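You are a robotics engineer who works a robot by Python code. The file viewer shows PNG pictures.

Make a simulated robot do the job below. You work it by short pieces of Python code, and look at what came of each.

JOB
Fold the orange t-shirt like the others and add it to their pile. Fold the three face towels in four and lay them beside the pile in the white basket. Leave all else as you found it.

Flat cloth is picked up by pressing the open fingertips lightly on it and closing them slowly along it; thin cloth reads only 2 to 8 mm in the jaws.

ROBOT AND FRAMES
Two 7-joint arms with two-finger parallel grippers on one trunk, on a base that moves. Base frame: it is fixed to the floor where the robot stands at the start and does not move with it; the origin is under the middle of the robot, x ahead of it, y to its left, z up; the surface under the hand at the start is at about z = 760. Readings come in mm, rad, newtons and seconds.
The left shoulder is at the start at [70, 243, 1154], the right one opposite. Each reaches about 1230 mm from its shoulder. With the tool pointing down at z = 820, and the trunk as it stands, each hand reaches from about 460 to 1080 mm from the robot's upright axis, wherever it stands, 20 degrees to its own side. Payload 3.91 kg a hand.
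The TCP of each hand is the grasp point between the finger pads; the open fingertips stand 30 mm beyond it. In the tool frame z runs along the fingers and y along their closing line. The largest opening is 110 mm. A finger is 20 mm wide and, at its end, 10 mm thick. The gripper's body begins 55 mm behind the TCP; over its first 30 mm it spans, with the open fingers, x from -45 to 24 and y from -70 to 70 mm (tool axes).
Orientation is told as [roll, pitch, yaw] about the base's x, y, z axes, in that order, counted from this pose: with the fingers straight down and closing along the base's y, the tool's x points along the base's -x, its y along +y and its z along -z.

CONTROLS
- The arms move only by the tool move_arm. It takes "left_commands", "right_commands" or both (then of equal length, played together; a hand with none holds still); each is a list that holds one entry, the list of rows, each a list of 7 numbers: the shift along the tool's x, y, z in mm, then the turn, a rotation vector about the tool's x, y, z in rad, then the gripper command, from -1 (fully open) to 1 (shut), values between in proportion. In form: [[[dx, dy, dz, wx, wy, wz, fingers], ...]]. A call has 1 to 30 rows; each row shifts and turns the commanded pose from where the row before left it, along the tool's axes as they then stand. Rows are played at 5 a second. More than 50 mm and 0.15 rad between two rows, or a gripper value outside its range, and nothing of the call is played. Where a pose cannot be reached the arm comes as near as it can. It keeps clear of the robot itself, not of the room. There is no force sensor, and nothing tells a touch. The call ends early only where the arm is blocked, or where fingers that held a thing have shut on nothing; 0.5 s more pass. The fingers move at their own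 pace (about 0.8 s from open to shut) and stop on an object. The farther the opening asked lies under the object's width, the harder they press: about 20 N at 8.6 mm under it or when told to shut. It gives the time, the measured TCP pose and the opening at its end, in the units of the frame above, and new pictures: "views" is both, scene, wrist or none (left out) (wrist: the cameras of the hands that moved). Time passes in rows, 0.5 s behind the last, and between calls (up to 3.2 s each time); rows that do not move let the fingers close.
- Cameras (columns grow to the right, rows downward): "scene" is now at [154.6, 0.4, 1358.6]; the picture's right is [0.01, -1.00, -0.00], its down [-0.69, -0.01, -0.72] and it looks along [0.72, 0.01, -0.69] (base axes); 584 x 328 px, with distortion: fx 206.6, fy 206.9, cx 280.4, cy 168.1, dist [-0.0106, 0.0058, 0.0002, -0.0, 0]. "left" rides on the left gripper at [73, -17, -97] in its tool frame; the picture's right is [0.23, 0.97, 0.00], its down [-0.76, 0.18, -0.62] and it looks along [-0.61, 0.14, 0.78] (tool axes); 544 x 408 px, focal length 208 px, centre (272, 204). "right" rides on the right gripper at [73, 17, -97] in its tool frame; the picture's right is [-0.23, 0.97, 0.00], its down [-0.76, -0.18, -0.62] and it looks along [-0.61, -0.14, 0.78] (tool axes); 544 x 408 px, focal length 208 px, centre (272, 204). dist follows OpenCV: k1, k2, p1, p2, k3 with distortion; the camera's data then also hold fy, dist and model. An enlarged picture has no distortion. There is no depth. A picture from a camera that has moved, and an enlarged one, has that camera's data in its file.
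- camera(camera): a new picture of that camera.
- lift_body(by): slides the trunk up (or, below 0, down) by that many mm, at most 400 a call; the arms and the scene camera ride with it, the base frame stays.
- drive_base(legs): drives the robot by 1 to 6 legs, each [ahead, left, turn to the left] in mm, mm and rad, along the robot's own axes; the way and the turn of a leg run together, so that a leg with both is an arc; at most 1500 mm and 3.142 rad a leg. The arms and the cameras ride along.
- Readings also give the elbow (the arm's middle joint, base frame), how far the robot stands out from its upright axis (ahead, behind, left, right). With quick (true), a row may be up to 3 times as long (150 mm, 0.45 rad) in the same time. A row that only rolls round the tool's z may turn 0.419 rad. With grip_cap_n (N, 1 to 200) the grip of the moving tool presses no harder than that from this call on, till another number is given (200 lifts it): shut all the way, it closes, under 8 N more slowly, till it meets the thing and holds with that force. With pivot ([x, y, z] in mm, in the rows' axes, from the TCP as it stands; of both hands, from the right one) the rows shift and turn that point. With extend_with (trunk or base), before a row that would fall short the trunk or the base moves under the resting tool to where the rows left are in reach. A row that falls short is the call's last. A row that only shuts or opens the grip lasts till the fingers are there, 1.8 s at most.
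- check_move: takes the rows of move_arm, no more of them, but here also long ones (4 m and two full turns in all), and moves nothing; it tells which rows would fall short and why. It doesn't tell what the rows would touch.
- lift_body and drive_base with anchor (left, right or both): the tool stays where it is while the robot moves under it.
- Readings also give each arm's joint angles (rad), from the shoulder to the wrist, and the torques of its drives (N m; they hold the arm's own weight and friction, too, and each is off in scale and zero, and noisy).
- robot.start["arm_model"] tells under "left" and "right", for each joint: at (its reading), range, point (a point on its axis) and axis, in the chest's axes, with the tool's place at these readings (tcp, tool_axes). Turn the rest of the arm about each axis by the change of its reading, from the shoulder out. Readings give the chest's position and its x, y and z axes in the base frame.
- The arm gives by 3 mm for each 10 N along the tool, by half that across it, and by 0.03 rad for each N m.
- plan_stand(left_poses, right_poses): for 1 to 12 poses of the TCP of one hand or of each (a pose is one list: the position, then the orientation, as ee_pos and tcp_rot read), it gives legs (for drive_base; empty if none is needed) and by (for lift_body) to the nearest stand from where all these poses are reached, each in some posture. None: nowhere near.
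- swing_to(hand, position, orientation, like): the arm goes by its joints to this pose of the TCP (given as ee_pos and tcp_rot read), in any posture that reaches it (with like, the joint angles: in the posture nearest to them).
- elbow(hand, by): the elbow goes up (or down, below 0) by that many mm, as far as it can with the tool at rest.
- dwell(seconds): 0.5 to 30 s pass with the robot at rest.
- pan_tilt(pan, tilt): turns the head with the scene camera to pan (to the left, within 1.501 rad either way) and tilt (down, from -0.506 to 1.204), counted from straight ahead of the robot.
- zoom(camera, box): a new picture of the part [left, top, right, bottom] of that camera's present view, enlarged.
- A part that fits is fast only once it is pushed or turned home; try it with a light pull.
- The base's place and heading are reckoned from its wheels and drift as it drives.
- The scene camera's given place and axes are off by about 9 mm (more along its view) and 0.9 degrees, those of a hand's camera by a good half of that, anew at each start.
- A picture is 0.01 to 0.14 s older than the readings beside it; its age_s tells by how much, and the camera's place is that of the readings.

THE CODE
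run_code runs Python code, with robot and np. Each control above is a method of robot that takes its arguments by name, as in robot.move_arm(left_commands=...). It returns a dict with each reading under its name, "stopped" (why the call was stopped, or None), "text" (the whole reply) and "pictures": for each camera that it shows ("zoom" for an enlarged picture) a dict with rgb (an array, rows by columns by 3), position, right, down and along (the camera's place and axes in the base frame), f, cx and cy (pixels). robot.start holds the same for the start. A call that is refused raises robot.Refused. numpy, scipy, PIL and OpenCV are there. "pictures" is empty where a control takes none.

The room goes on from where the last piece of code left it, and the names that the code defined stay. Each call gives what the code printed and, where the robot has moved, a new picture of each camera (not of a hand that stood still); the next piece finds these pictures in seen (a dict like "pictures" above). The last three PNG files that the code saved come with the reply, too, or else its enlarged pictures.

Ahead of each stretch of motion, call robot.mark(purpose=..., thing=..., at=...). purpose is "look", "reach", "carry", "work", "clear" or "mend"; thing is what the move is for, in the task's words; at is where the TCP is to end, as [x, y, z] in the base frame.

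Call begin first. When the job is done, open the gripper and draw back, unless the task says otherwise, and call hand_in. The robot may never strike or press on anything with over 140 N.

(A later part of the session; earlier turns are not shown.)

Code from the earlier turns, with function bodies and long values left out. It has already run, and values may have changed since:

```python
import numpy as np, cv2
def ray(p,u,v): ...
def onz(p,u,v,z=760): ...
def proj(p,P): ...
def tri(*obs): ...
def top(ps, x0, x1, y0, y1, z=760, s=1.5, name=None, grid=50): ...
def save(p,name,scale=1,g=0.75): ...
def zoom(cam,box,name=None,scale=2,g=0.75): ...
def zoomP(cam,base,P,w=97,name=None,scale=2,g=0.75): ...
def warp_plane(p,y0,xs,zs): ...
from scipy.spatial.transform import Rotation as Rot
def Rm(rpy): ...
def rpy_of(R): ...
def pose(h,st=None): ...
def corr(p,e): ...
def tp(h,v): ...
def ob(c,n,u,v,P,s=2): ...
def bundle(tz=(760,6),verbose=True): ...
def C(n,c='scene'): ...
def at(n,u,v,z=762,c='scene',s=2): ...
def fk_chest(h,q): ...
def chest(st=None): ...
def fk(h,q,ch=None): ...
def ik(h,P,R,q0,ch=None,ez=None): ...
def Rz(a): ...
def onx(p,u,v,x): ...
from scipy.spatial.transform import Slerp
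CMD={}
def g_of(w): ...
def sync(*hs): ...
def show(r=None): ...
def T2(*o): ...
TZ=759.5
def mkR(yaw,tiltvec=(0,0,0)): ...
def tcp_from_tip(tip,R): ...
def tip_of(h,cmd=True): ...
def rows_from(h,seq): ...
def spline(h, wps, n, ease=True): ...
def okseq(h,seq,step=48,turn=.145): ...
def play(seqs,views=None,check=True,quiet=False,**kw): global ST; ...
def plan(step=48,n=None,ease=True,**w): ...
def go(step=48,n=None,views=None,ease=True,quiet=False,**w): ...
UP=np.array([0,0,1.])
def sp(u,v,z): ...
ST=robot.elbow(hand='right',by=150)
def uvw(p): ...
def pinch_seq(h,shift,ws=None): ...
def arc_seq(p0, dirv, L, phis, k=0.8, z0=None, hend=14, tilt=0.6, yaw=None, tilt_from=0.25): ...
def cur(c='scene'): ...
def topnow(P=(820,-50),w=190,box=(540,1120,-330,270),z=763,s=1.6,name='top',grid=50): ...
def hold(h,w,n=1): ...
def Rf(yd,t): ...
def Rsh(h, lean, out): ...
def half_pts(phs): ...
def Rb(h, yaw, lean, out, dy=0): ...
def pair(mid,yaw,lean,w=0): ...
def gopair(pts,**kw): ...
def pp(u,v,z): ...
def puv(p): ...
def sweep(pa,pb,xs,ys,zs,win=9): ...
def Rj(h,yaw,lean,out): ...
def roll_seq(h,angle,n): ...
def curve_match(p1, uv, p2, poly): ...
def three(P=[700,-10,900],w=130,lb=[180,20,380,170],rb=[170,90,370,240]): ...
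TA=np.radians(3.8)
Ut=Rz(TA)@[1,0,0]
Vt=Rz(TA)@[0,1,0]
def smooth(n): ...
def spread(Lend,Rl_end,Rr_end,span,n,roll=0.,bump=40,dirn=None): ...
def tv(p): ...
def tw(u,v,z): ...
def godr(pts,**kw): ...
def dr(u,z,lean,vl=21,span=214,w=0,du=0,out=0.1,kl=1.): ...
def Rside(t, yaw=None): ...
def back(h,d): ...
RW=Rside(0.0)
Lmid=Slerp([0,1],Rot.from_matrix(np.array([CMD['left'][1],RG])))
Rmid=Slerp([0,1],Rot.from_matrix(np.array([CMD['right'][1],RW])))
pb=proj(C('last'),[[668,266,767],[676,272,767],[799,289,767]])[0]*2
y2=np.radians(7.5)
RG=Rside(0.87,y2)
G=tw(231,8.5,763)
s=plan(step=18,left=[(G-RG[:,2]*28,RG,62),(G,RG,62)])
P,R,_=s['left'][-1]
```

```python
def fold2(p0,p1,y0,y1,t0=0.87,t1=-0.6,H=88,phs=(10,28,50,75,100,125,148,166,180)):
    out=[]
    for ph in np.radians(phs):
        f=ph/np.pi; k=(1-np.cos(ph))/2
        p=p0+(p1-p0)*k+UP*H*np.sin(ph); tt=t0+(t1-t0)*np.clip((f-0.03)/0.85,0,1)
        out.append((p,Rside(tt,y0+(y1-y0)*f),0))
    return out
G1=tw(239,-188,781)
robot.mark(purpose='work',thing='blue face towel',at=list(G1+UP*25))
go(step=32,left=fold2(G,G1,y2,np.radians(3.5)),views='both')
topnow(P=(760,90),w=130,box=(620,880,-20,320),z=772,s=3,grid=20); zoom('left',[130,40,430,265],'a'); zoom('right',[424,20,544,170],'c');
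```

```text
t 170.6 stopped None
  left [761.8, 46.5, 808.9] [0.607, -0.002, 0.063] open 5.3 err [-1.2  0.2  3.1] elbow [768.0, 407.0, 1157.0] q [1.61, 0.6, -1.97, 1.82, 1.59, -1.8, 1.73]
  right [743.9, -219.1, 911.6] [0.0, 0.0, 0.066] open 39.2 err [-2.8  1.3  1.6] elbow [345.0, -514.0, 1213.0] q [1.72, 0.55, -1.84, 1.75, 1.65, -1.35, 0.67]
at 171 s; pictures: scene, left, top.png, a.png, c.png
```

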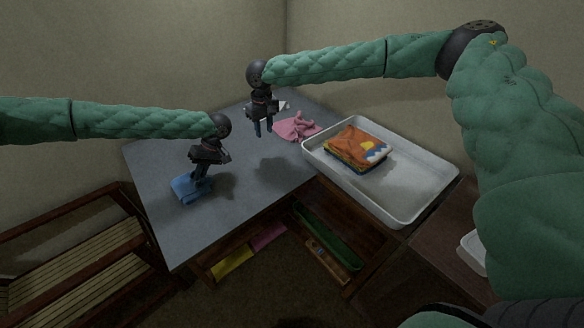

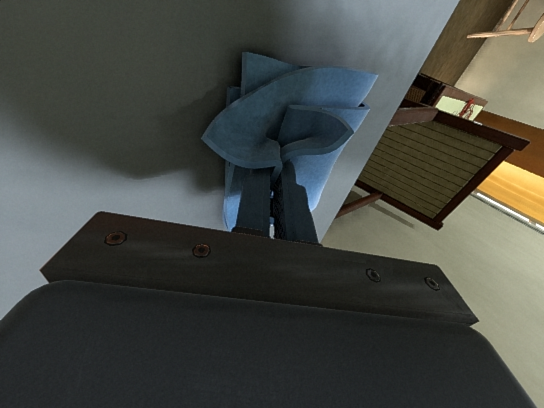

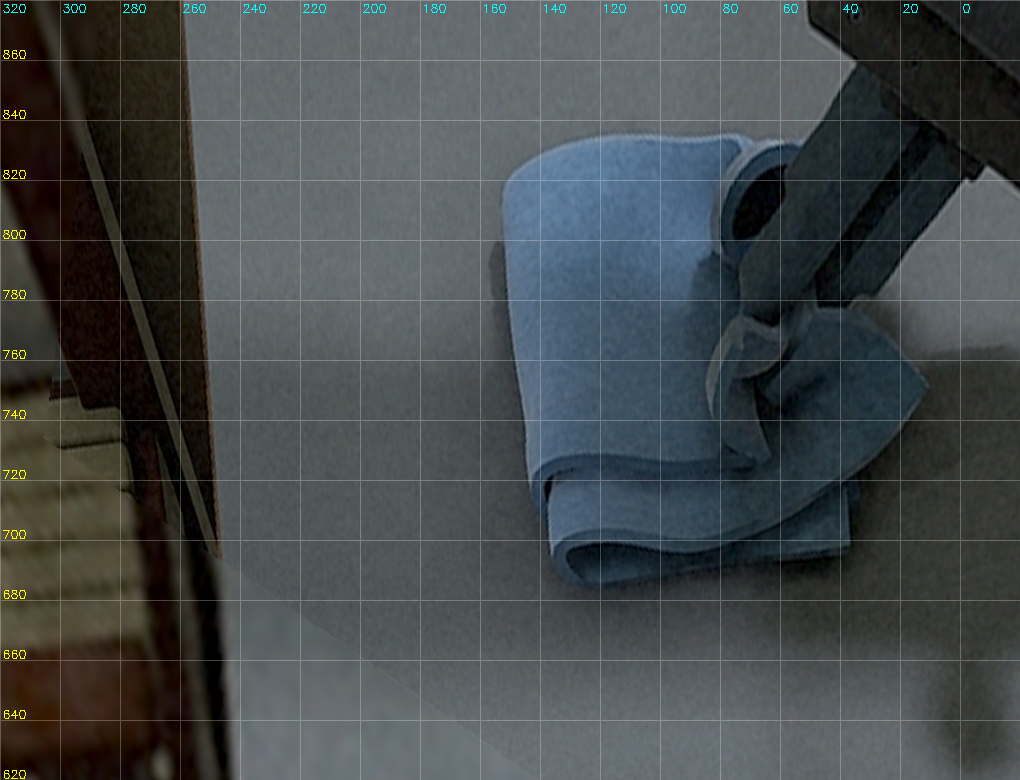

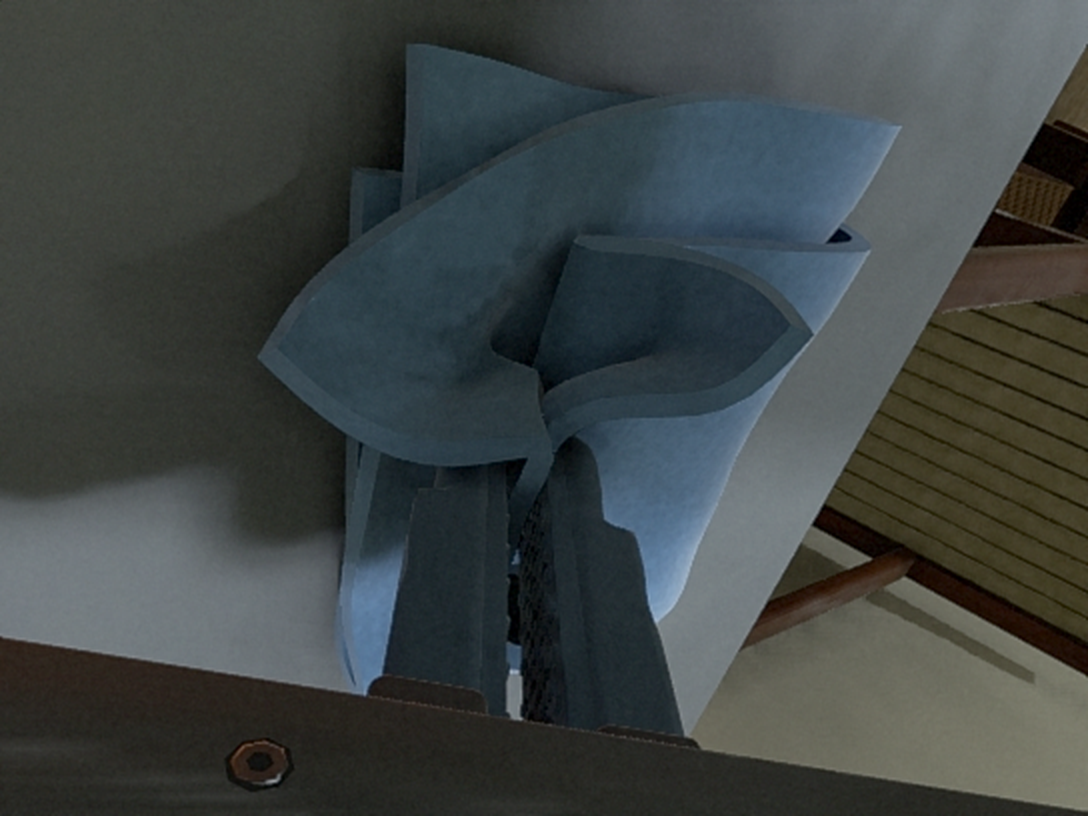

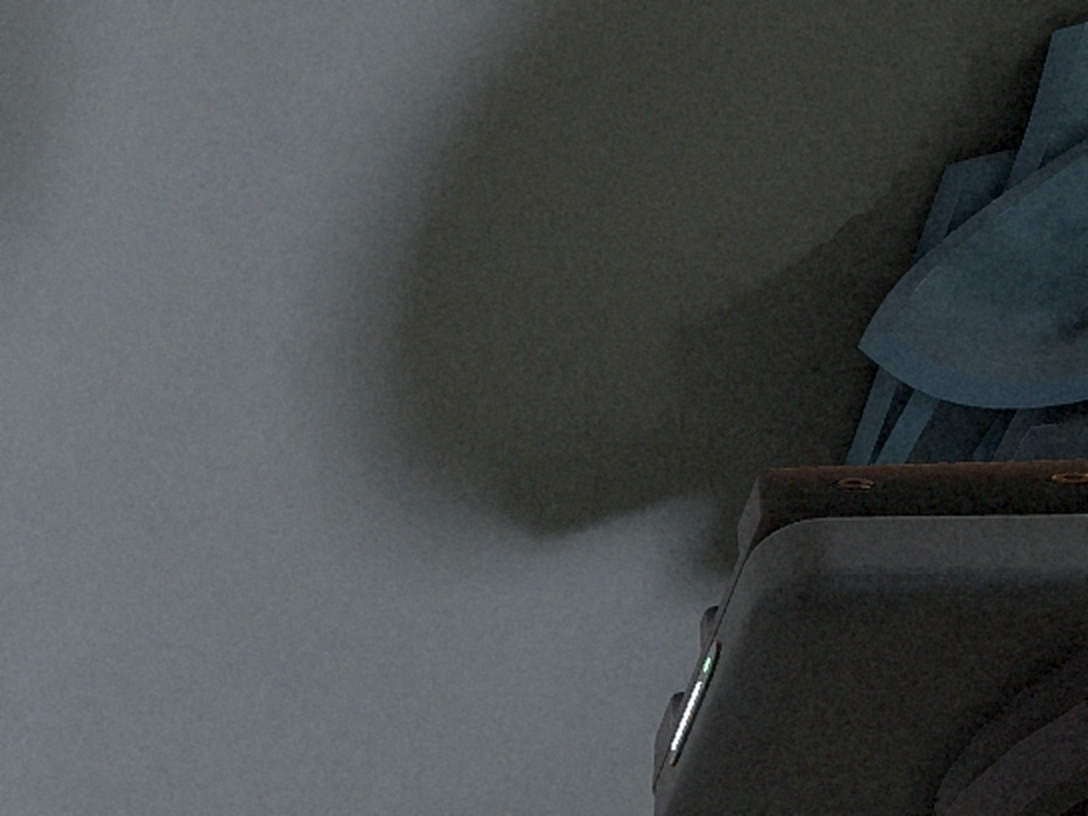

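```python
RE=CMD['left'][1]
robot.mark(purpose='clear',thing='blue face towel',at=list(tw(239,-250,850)))
play({'left':hold('left',20,2)},quiet=True)
go(step=25,left=[(tw(239,-212,795),RE,22),(tw(239,-235,830),Rside(-0.45),26),(tw(235,-190,885),Rside(-0.1),36)],views='both')
topnow(P=(760,90),w=110,box=(620,880,-20,240),z=774,s=3.5,grid=20); zoom('left',[150,20,450,245],'a'); zoom('right',[424,20,544,170],'c');
```

```text
t 178.6 stopped None
  left [757.1, 58.0, 916.5] [0.096, -0.003, 0.066] open 35.6 err [-1.2 -0.   1.6] elbow [738.0, 539.0, 1182.0] q [1.66, 0.86, -1.76, 2.05, 1.57, -1.53, 1.7]
  right [744.1, -219.2, 911.2] [-0.002, 0.0, 0.066] open 39.2 err [-2.6  1.2  1.2] elbow [345.0, -514.0, 1213.0] q [1.71, 0.55, -1.84, 1.74, 1.65, -1.35, 0.66]
at 179 s; pictures: scene, left, top.png, a.png, c.png
```

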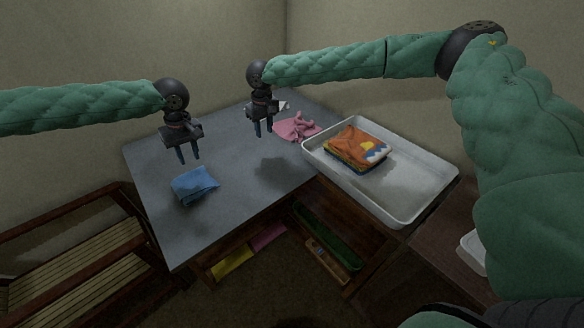

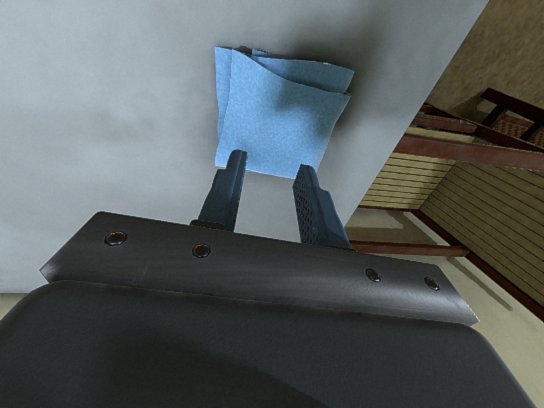

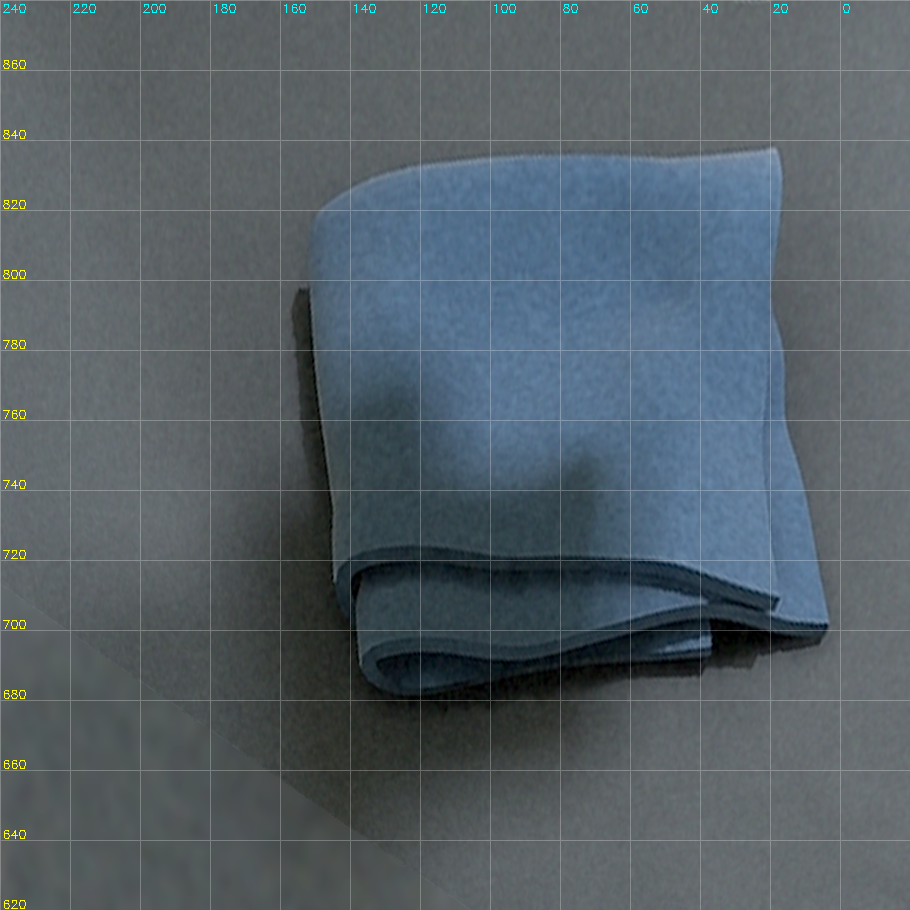

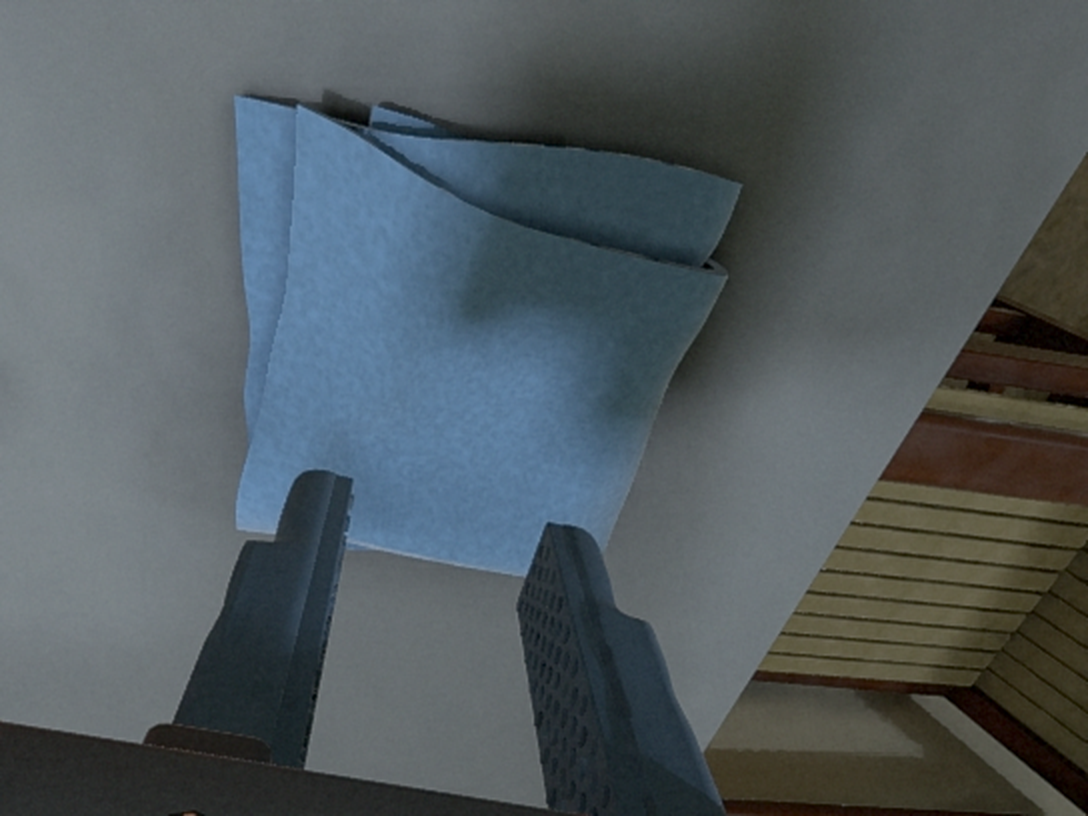

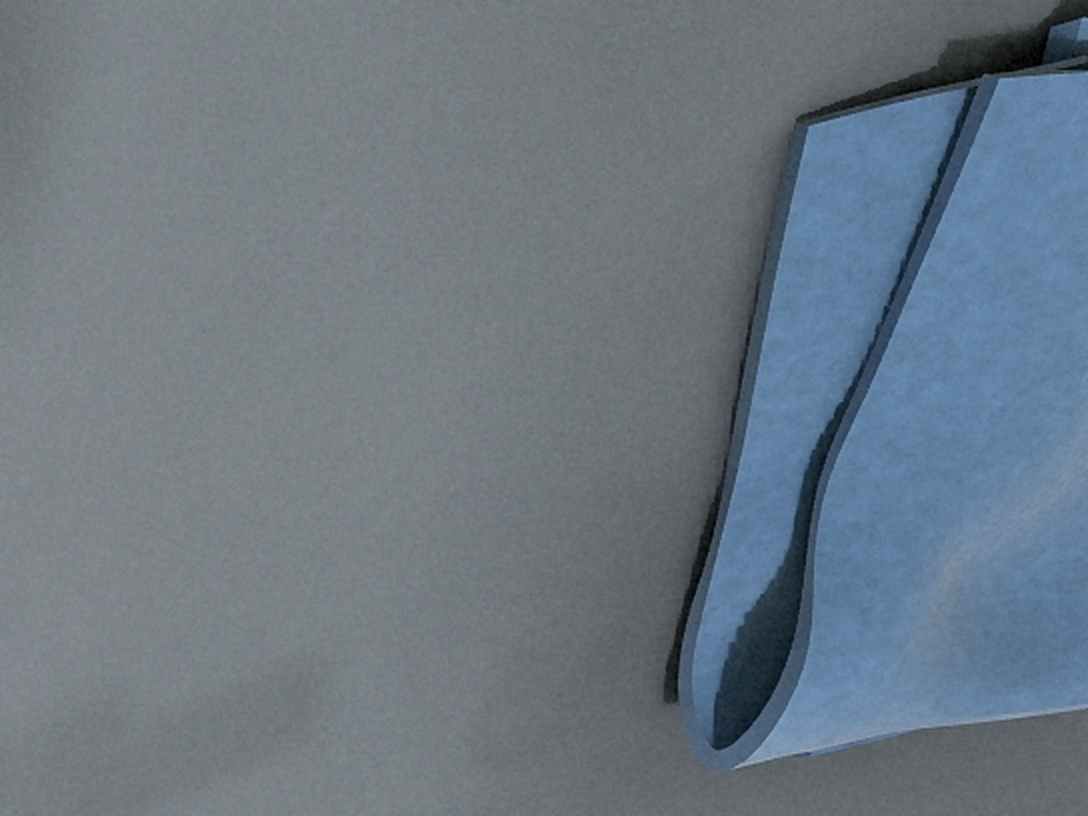

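```python
RP=Rj('left',np.radians(3),-0.05,0.0)
robot.mark(purpose='mend',thing='blue face towel',at=[750,112,802])
go(step=40,left=[([752,78,830],Rj('left',np.radians(30),-0.03,0),64),([750,85,788],RP,70)],quiet=True)
go(step=8,left=[([750,85,769.5],RP,70)])
go(step=7,left=[([750,109,769.5],RP,70)],views='wrist')
topnow(P=(760,90),w=110,box=(620,880,-20,240),z=774,s=3.5,grid=20); zoom('right',[424,0,544,170],'c');
```

```text
t 183.3 stopped None
  left [747.5, 84.4, 803.5] [0.049, 0.002, -1.522] open 69.2 err [-1.  -0.5  4. ] elbow [727.0, 567.0, 1139.0] q [1.57, 0.91, -1.88, 2.09, 1.35, -1.31, 0.14]
  right [744.1, -218.9, 911.3] [-0.002, 0.0, 0.066] open 39.2 err [-2.6  1.5  1.3] elbow [345.0, -514.0, 1211.0] q [1.72, 0.55, -1.84, 1.74, 1.65, -1.35, 0.66]
t 184.8 stopped None
  left [746.7, 107.0, 803.5] [0.047, -0.004, -1.524] open 69.2 err [-1.8 -1.9  4. ] elbow [716.0, 592.0, 1138.0] q [1.57, 0.96, -1.88, 2.12, 1.34, -1.3, 0.11]
  right [744.3, -219.1, 911.0] [0.0, 0.0, 0.066] open 39.2 err [-2.4  1.3  1. ] elbow [345.0, -514.0, 1211.0] q [1.72, 0.55, -1.84, 1.74, 1.65, -1.35, 0.66]
at 185 s; pictures: scene, left, top.png, c.png
```

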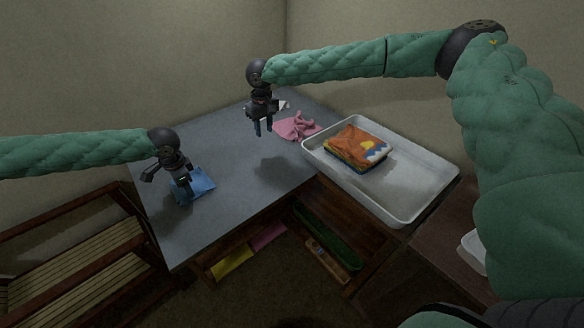

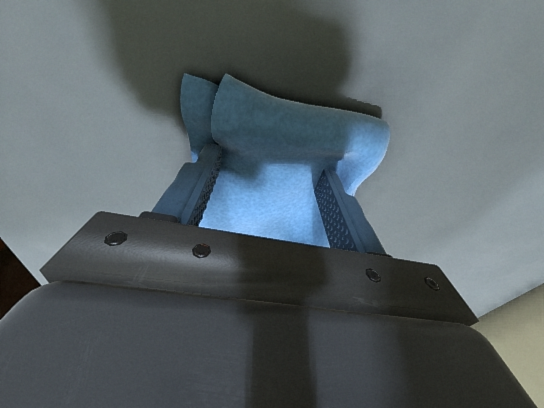

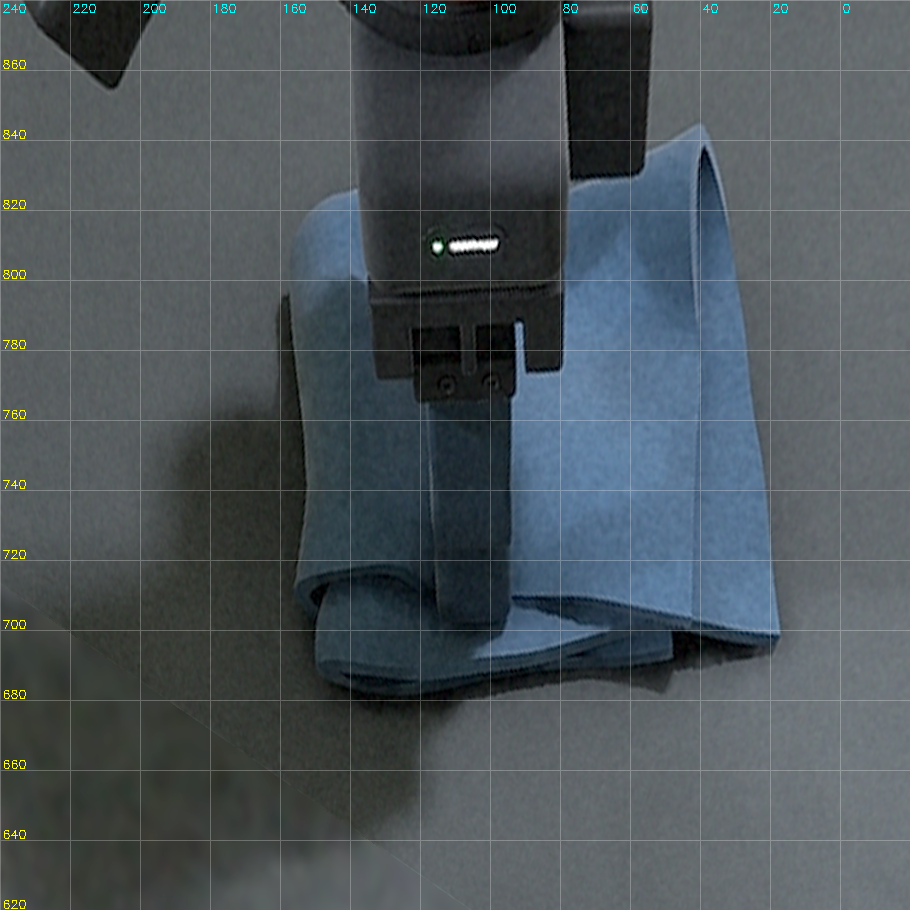

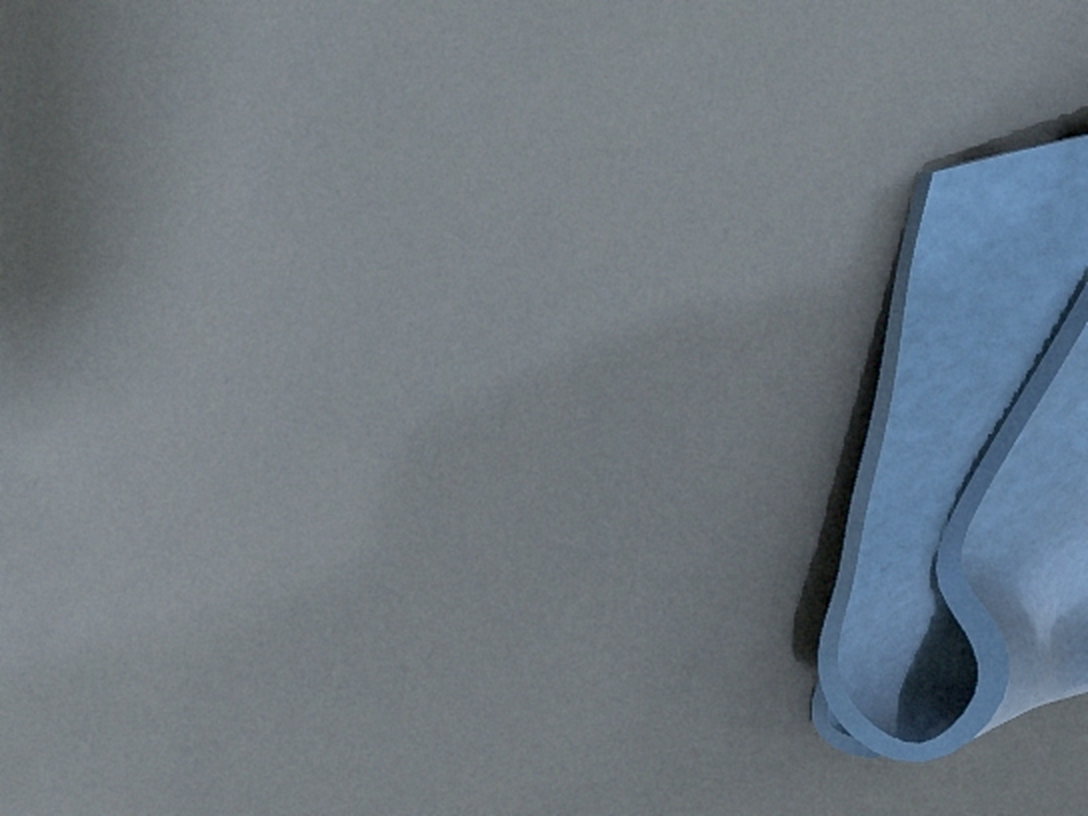

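```python
S=cur(); p=zoomP('scene',S,[350,-520,780],130,'b'); top([C(S),C(p)],180,500,-760,-320,z=764,s=2.4,name='top',grid=20)
q=np.array(ST['right_joint angles'])
for P,t in (([330,-640,920],0.35),([330,-530,805],0.35),([330,-390,805],0.15)):
    for ez in (1080,1250):
        qq,e,el=ik('right',np.array(P,float),Rside(t),q,ez=ez); print(P,round(e,1),el.round(),qq.round(2))
```

```text
[330, -640, 920] 0.0 [-172. -588. 1147.] [ 1.35  1.56 -1.46  2.1   1.16 -1.49  0.06]
[330, -640, 920] 0.4 [-171. -588. 1155.] [ 2.45  1.55 -2.57  2.1   1.17 -1.48  0.07]
[330, -530, 805] 0.0 [-145. -594. 1093.] [ 0.62  1.46 -0.95  2.25  0.95 -1.48  0.32]
[330, -530, 805] 0.2 [-112. -606. 1181.] [ 2.13  1.42 -2.57  2.25  1.01 -1.31  0.44]
[330, -390, 805] 0.0 [ -99. -606. 1086.] [ 0.99  1.39 -1.36  2.41  1.11 -1.48  0.54]
[330, -390, 805] 0.1 [ -41. -617. 1215.] [ 2.09  1.27 -2.57  2.41  1.16 -1.22  0.67]
at 185 s; pictures: b.png, top.png
```

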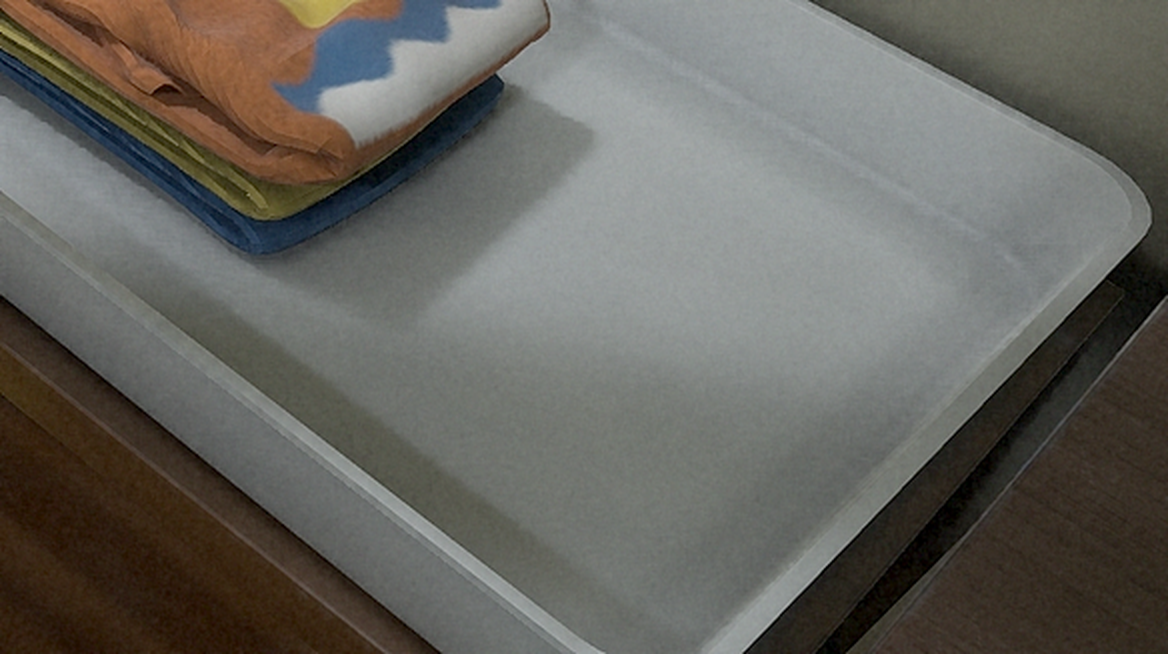

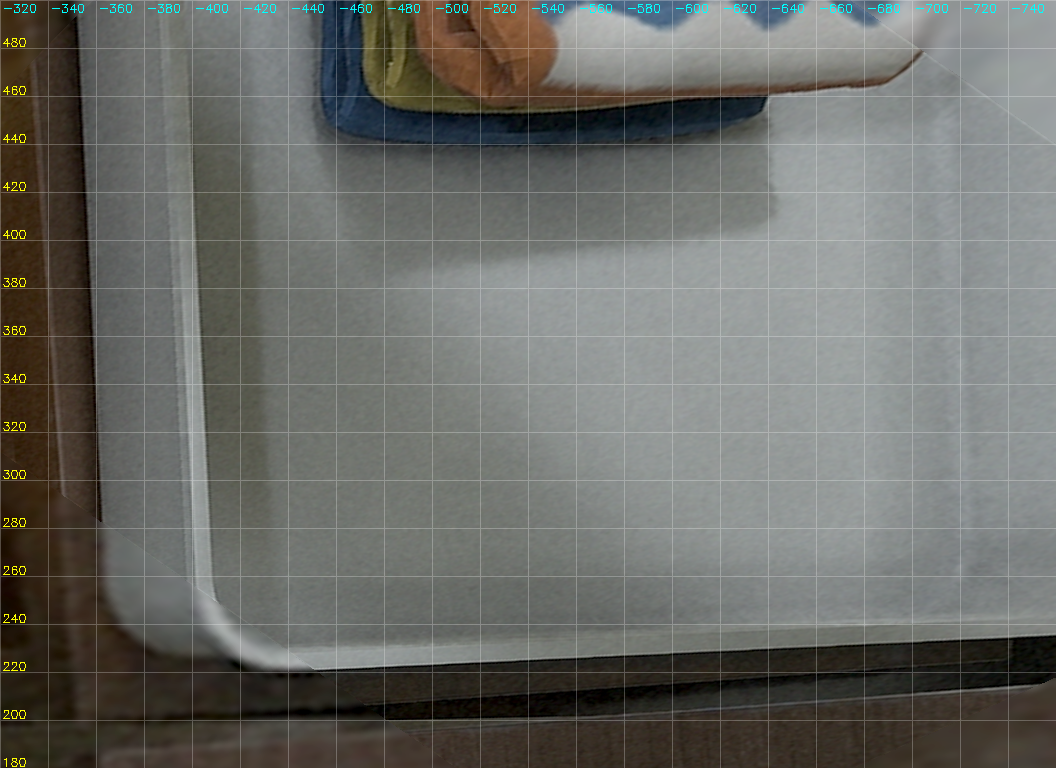

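```python
RN=Rside(0.25,np.radians(3)); N0=np.array([756,143,TZ+6.5])
robot.mark(purpose='reach',thing='folded blue face towel',at=list(tcp_from_tip(N0,RN)))
go(step=20,left=[([750,110,800],RP,66)],quiet=True)
go(step=46,left=[([830,170,880],Rj('left',-0.3,0,0),50),([990,190,900],Rj('left',-0.8,0,0),40)],
   right=[([748,-120,875],Rside(0.05,0.06),38),([754,60,850],Rside(0.17,0.055),38),(N0+[0,4,42],RN,38)],views='both')
topnow(P=(760,90),w=110,box=(620,880,-20,240),z=774,s=3.5,grid=20); zoom('right',[120,30,420,255],'c');
```

```text
t 188.6 stopped None
  left [988.8, 190.2, 931.8] [0.004, -0.003, -2.372] open 39.2 err [-1.2  0.2  1.8] elbow [706.0, 609.0, 1190.0] q [1.7, 1.0, -1.8, 1.64, 1.63, -1.44, -1.3]
  right [753.7, 156.1, 837.8] [-0.253, 0.003, 0.056] open 39.2 err [-1.9  1.7  0.7] elbow [542.0, -225.9, 1195.0] q [1.67, -0.11, -1.91, 1.58, 1.56, -1.46, 1.19]
at 189 s; pictures: scene, right, left, top.png, c.png
```

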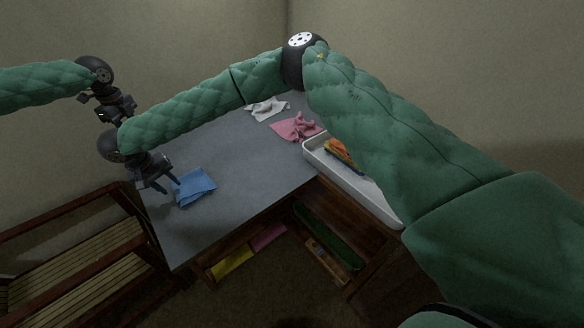

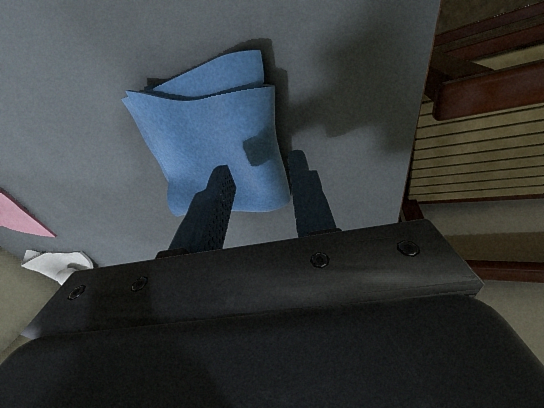

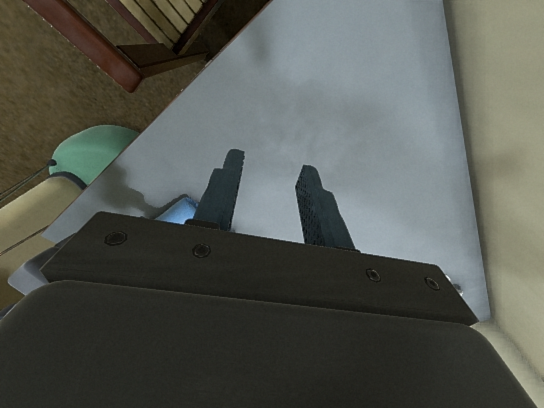

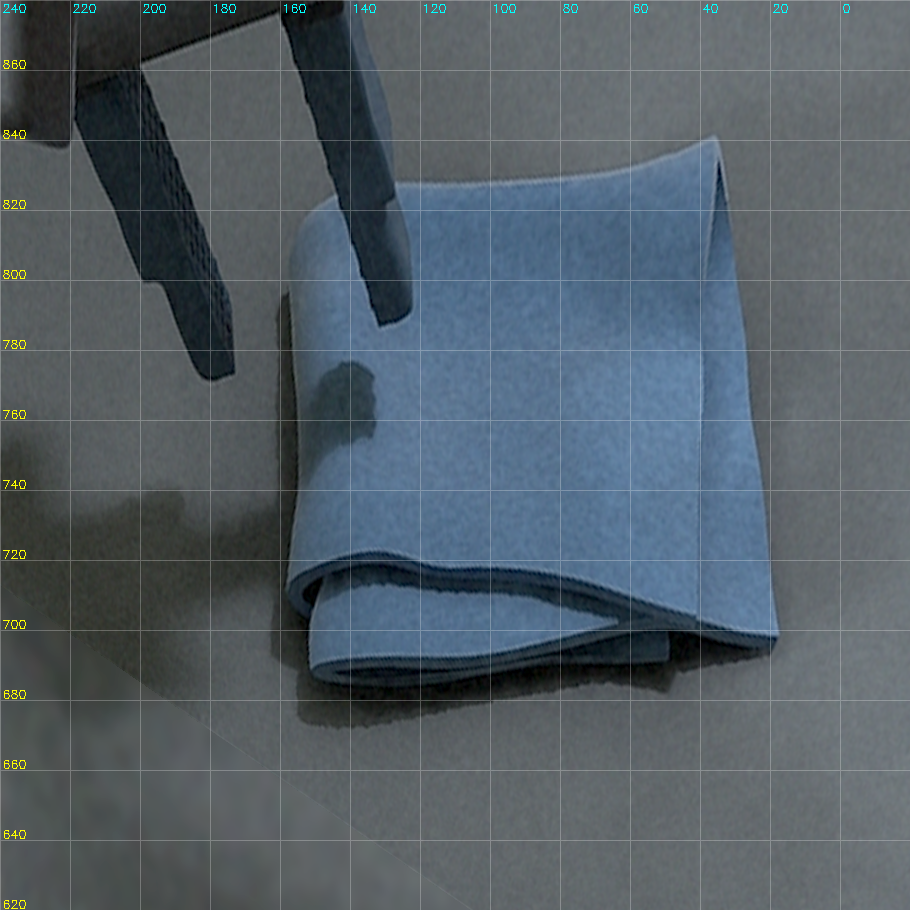

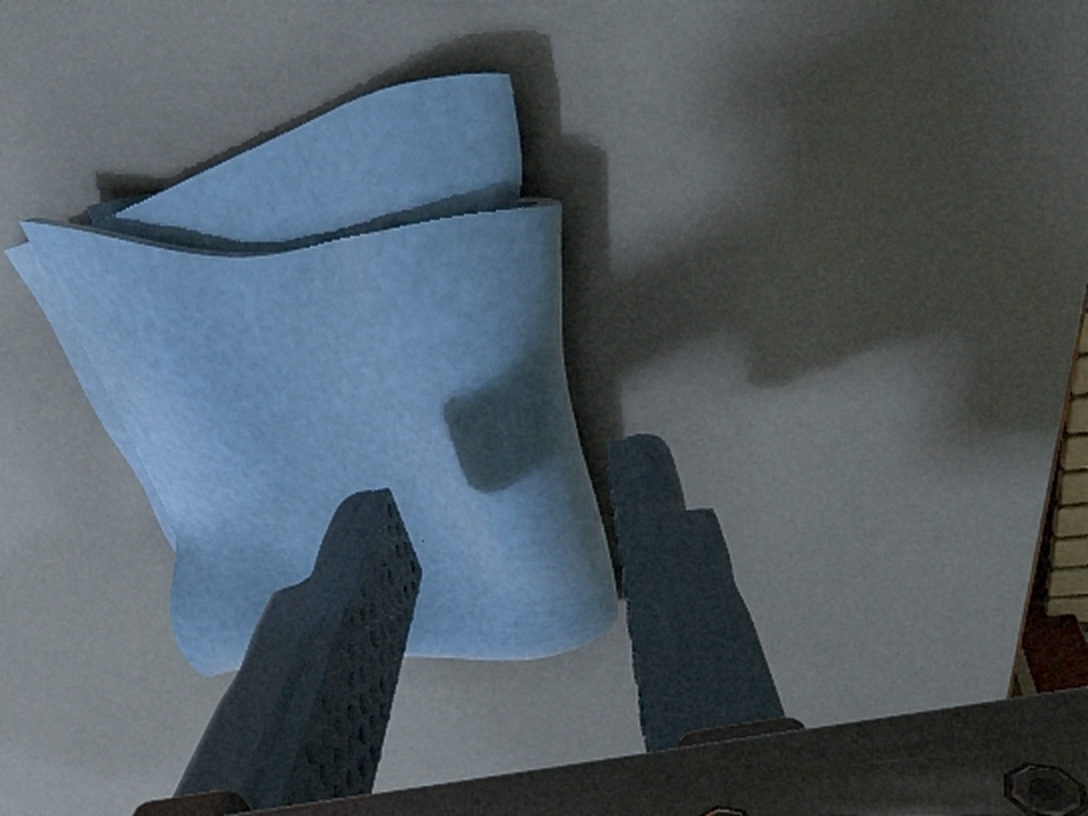

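```python
N0=np.array([757,141,TZ+6.5])
go(step=14,right=[(N0,RN,38)])
play({'right':pinch_seq('right',np.array([0,-11,1.]),[32,26,20,14,0,0])},views='wrist'); zoom('right',[120,30,420,255],'c');
```

```text
t 189.9 stopped None
  left [988.3, 190.6, 931.6] [0.004, -0.003, -2.372] open 39.2 err [-1.7  0.6  1.6] elbow [706.0, 609.0, 1190.0] q [1.7, 1.0, -1.8, 1.64, 1.63, -1.44, -1.3]
  right [754.0, 150.6, 796.9] [-0.255, 0.003, 0.056] open 39.2 err [-2.6  2.2  1.8] elbow [544.0, -224.0, 1173.0] q [1.63, -0.12, -1.95, 1.56, 1.53, -1.42, 1.19]
t 191.6 stopped None
  left [988.7, 190.2, 931.6] [0.004, -0.003, -2.372] open 39.2 err [-1.3  0.2  1.6] elbow [707.0, 608.0, 1190.0] q [1.7, 0.99, -1.8, 1.64, 1.63, -1.44, -1.3]
  right [754.5, 140.2, 800.3] [-0.246, 0.002, 0.054] open 12.3 err [-2.1  2.8  4.2] elbow [541.0, -235.0, 1174.0] q [1.63, -0.09, -1.94, 1.58, 1.52, -1.42, 1.18]
at 192 s; pictures: scene, right, c.png
```

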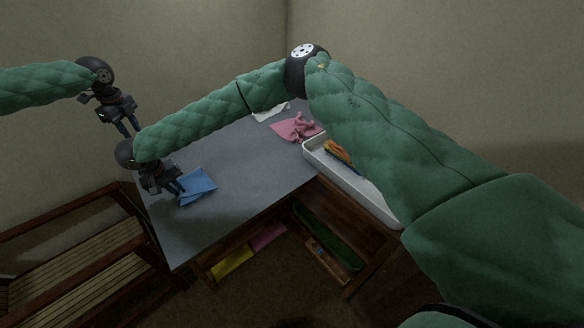

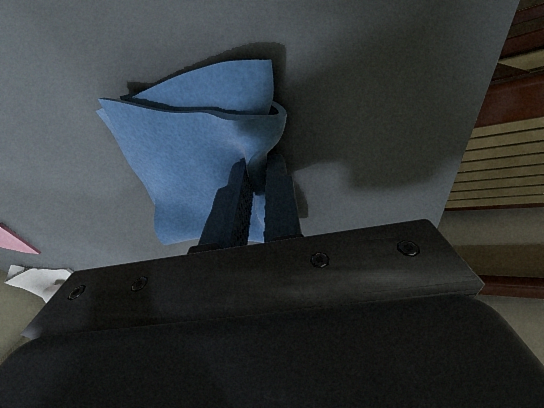

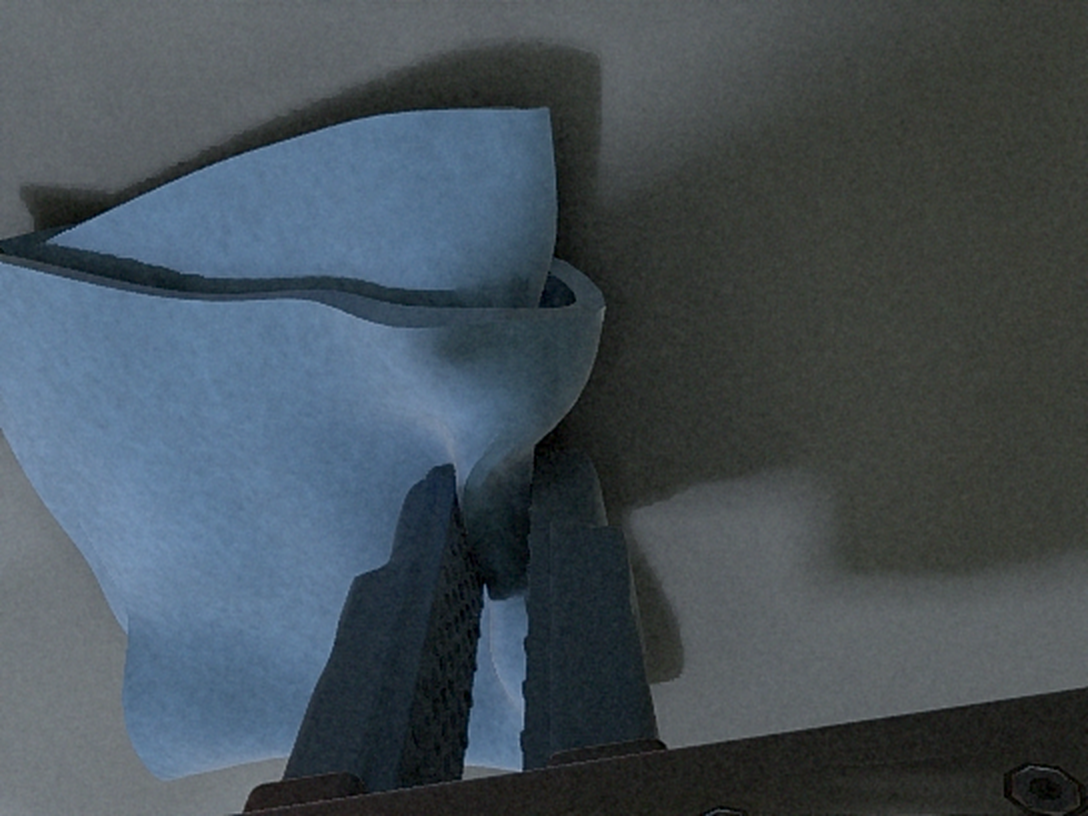

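```python
def Rtilt(yaw,vec): return mkR(yaw,vec)
RA=mkR(-np.pi+0.001,[-0.09,0,0])
robot.mark(purpose='carry',thing='folded blue face towel',at=[338,-535,810])
yb=np.radians(3)
go(step=46,right=[([756,118,830],RN,0),([735,60,930],Rside(0.2,yb),0),([560,-220,985],Rside(0.2,yb),0),([370,-480,985],Rside(0.3,yb),0),([338,-628,925],Rside(0.4,yb),0)],
   left=[([995,150,900],mkR(-2.5),38),([975,-120,890],mkR(-2.95,[-.04,0,0]),36),([920,-352,815],RA,34)],views='both')
zoomP('scene',cur(),[340,-580,850],130,'b'); zoom('right',[120,30,420,255],'c'); zoom('left',[130,30,430,255],'a');
```

```text
t 198.8 stopped None
  left [918.3, -348.9, 847.2] [0.087, 0.002, -3.136] open 33.3 err [-1.7  0.4  2.3] elbow [722.0, 134.0, 1119.0] q [1.52, 0.09, -1.71, 0.9, 1.64, -1.33, -1.89]
  right [335.5, -615.7, 954.5] [-0.4, 0.003, 0.054] open 11.5 err [-1.9  0.6  1.9] elbow [-172.0, -590.0, 1154.0] q [1.98, 1.56, -2.01, 2.19, 1.15, -1.59, 0.14]
at 201 s; pictures: scene, right, left, b.png, c.png, a.png
```

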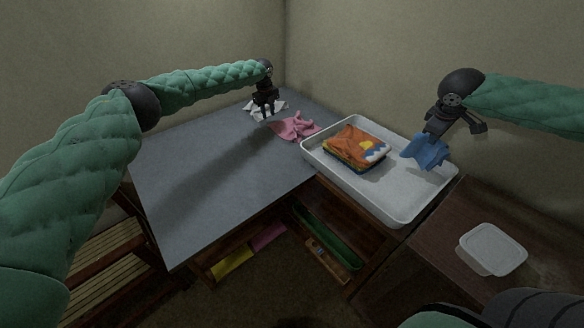

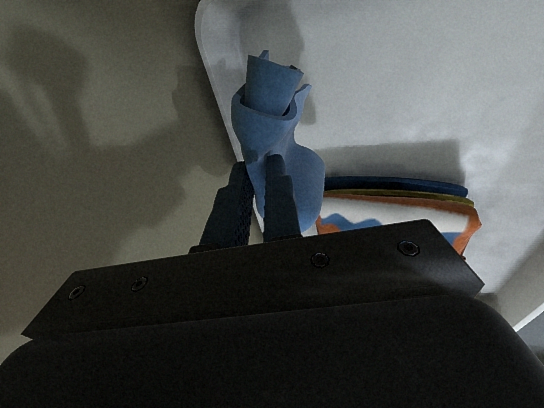

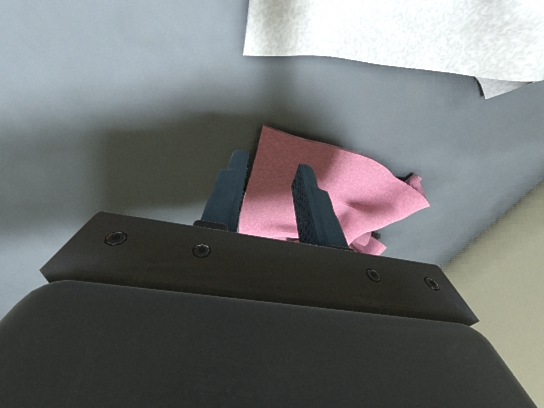

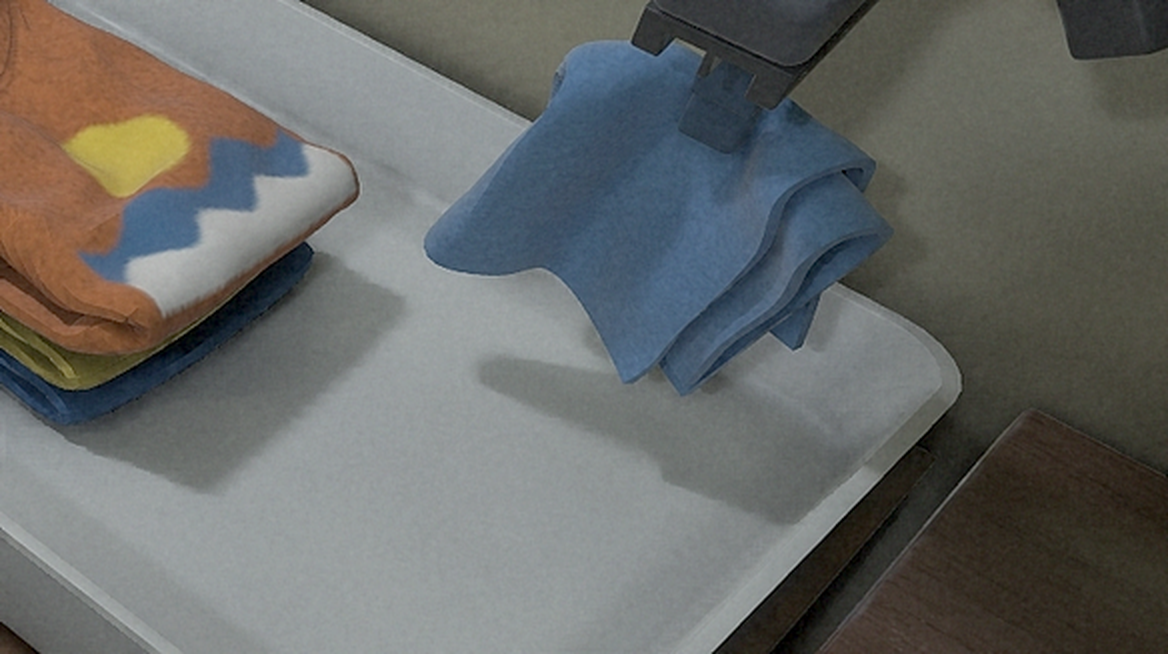

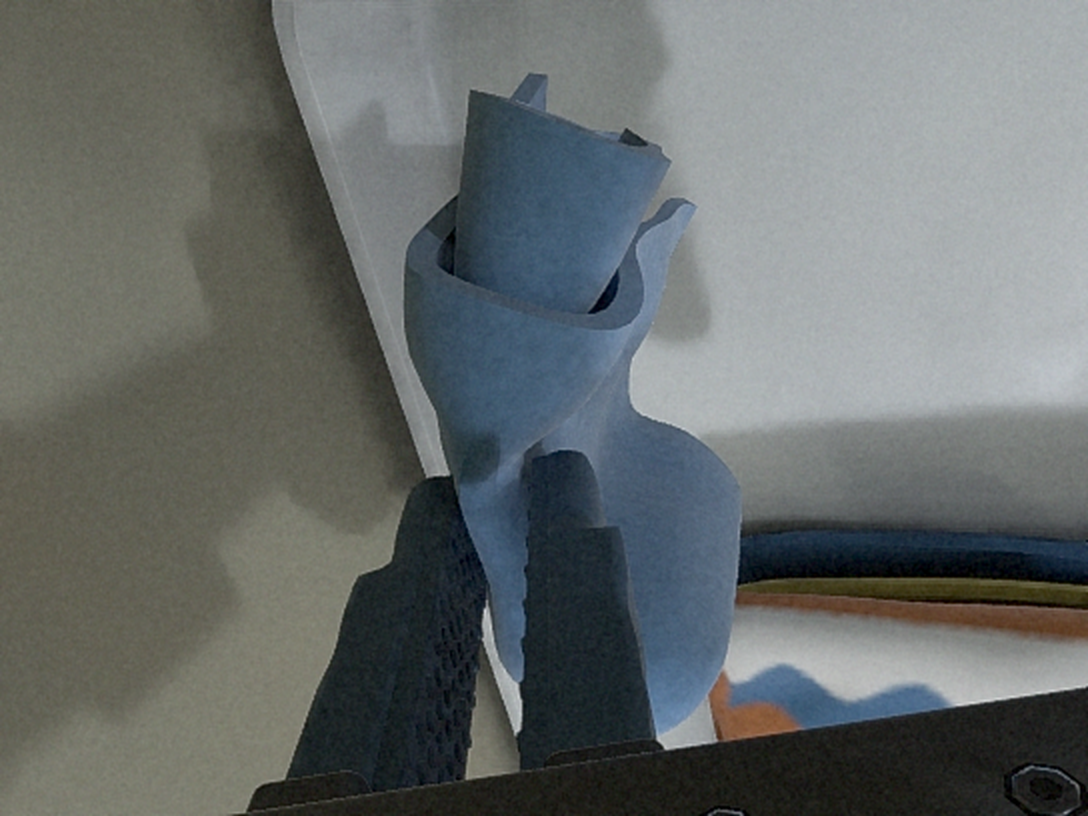

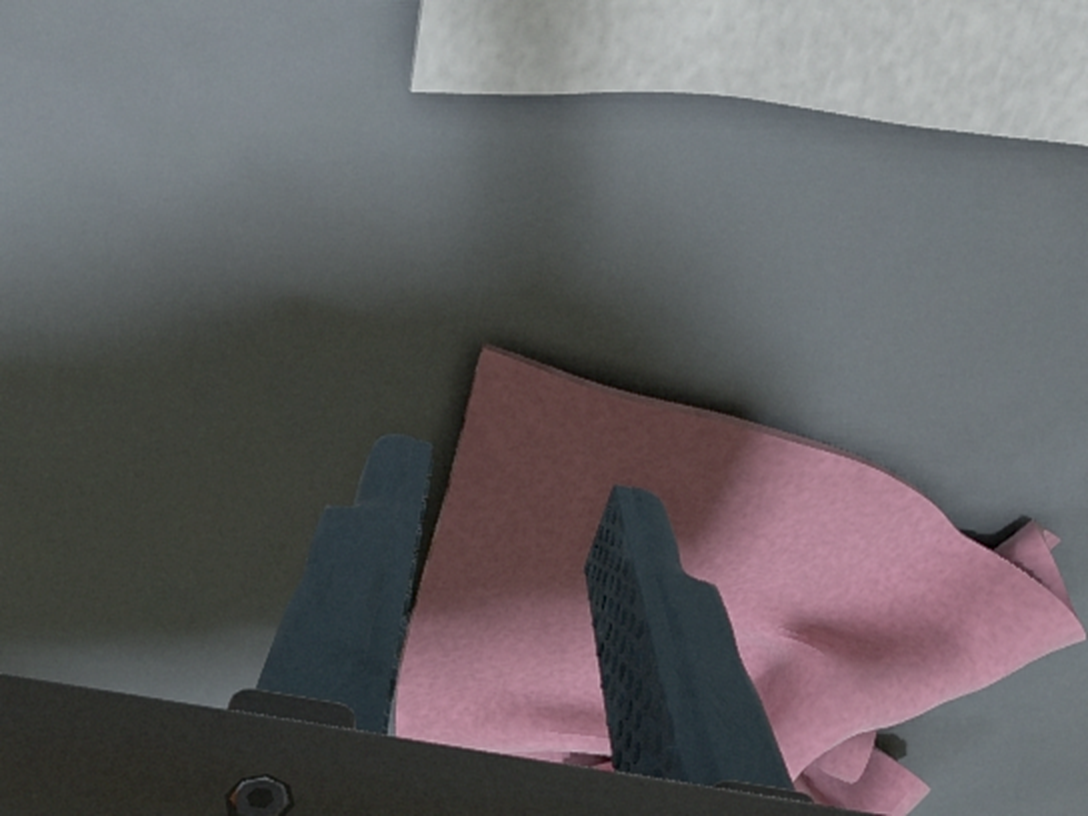

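```python
for nm,o in [('l4',[('b','scene',627,383),('c','right',690,203)]),('l3',[('b','scene',682,395),('c','right',626,130)]),('l2',[('b','scene',797,350),('c','right',538,75)]),('far',[('b','scene',427,250),('c','right',740,500)]),('noseIn',[('b','scene',892,232),('c','right',470,92)]),('noseOut',[('b','scene',875,165),('c','right',408,262)])]:
    X,e=T2(*o); print(nm,X.round(1),e)
print(tip_of('right',False))
print('pink A',at('a',485,347,763.5,'left'),at('a',415,590,763.5,'left'),at('a',700,408,763.5,'left'),'white A',at('a',412,92,763.5,'left'),at('a',422,2,763.5,'left'))
```

```text
l4 [ 313.  -622.7  805.9] [0.4, 0.4]
l3 [ 296.2 -640.4  801.2] [1.8, 1.8]
l2 [ 276.8 -645.4  842.6] [0.3, 0.3]
far [ 399.1 -608.   819.4] [2.1, 2.1]
noseIn [ 273.2 -622.3  918.5] [0.9, 0.9]
noseOut [ 290.9 -630.7  932.2] [1.0, 1.0]
[ 336.04777663 -627.36999542  926.86829452]
pink A [ 932.  -345.6  763.5] [ 859.2 -340.5  763.5] [ 928.5 -402.2  763.5] white A [ 976.6 -321.5  763.5] [ 990.2 -321.2  763.5]
at 201 s; pictures: none, as the robot has not moved
```

```python
R6=Rside(0.58,yb)
go(step=24,right=[([341,-662,904],R6,0),([341,-648,886],R6,0),([341,-612,868],R6,0),([340,-574,825],Rside(0.52,yb),0),([339,-552,783],Rside(0.45,yb),0)],views='both')
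zoomP('scene',cur(),[340,-580,790],110,'b'); zoom('right',[80,30,400,270],'c');
```

```text
t 203.5 stopped None
  left [918.2, -349.2, 847.2] [0.087, 0.002, -3.136] open 33.3 err [-1.8  0.1  2.3] elbow [722.0, 134.0, 1119.0] q [1.52, 0.09, -1.71, 0.9, 1.64, -1.33, -1.89]
  right [335.7, -538.2, 812.4] [-0.45, 0.0, 0.051] open 11.5 err [-2.6  0.8  2.4] elbow [-122.0, -606.0, 1150.0] q [1.74, 1.46, -2.13, 2.28, 0.89, -1.44, 0.46]
at 204 s; pictures: scene, right, b.png, c.png
```

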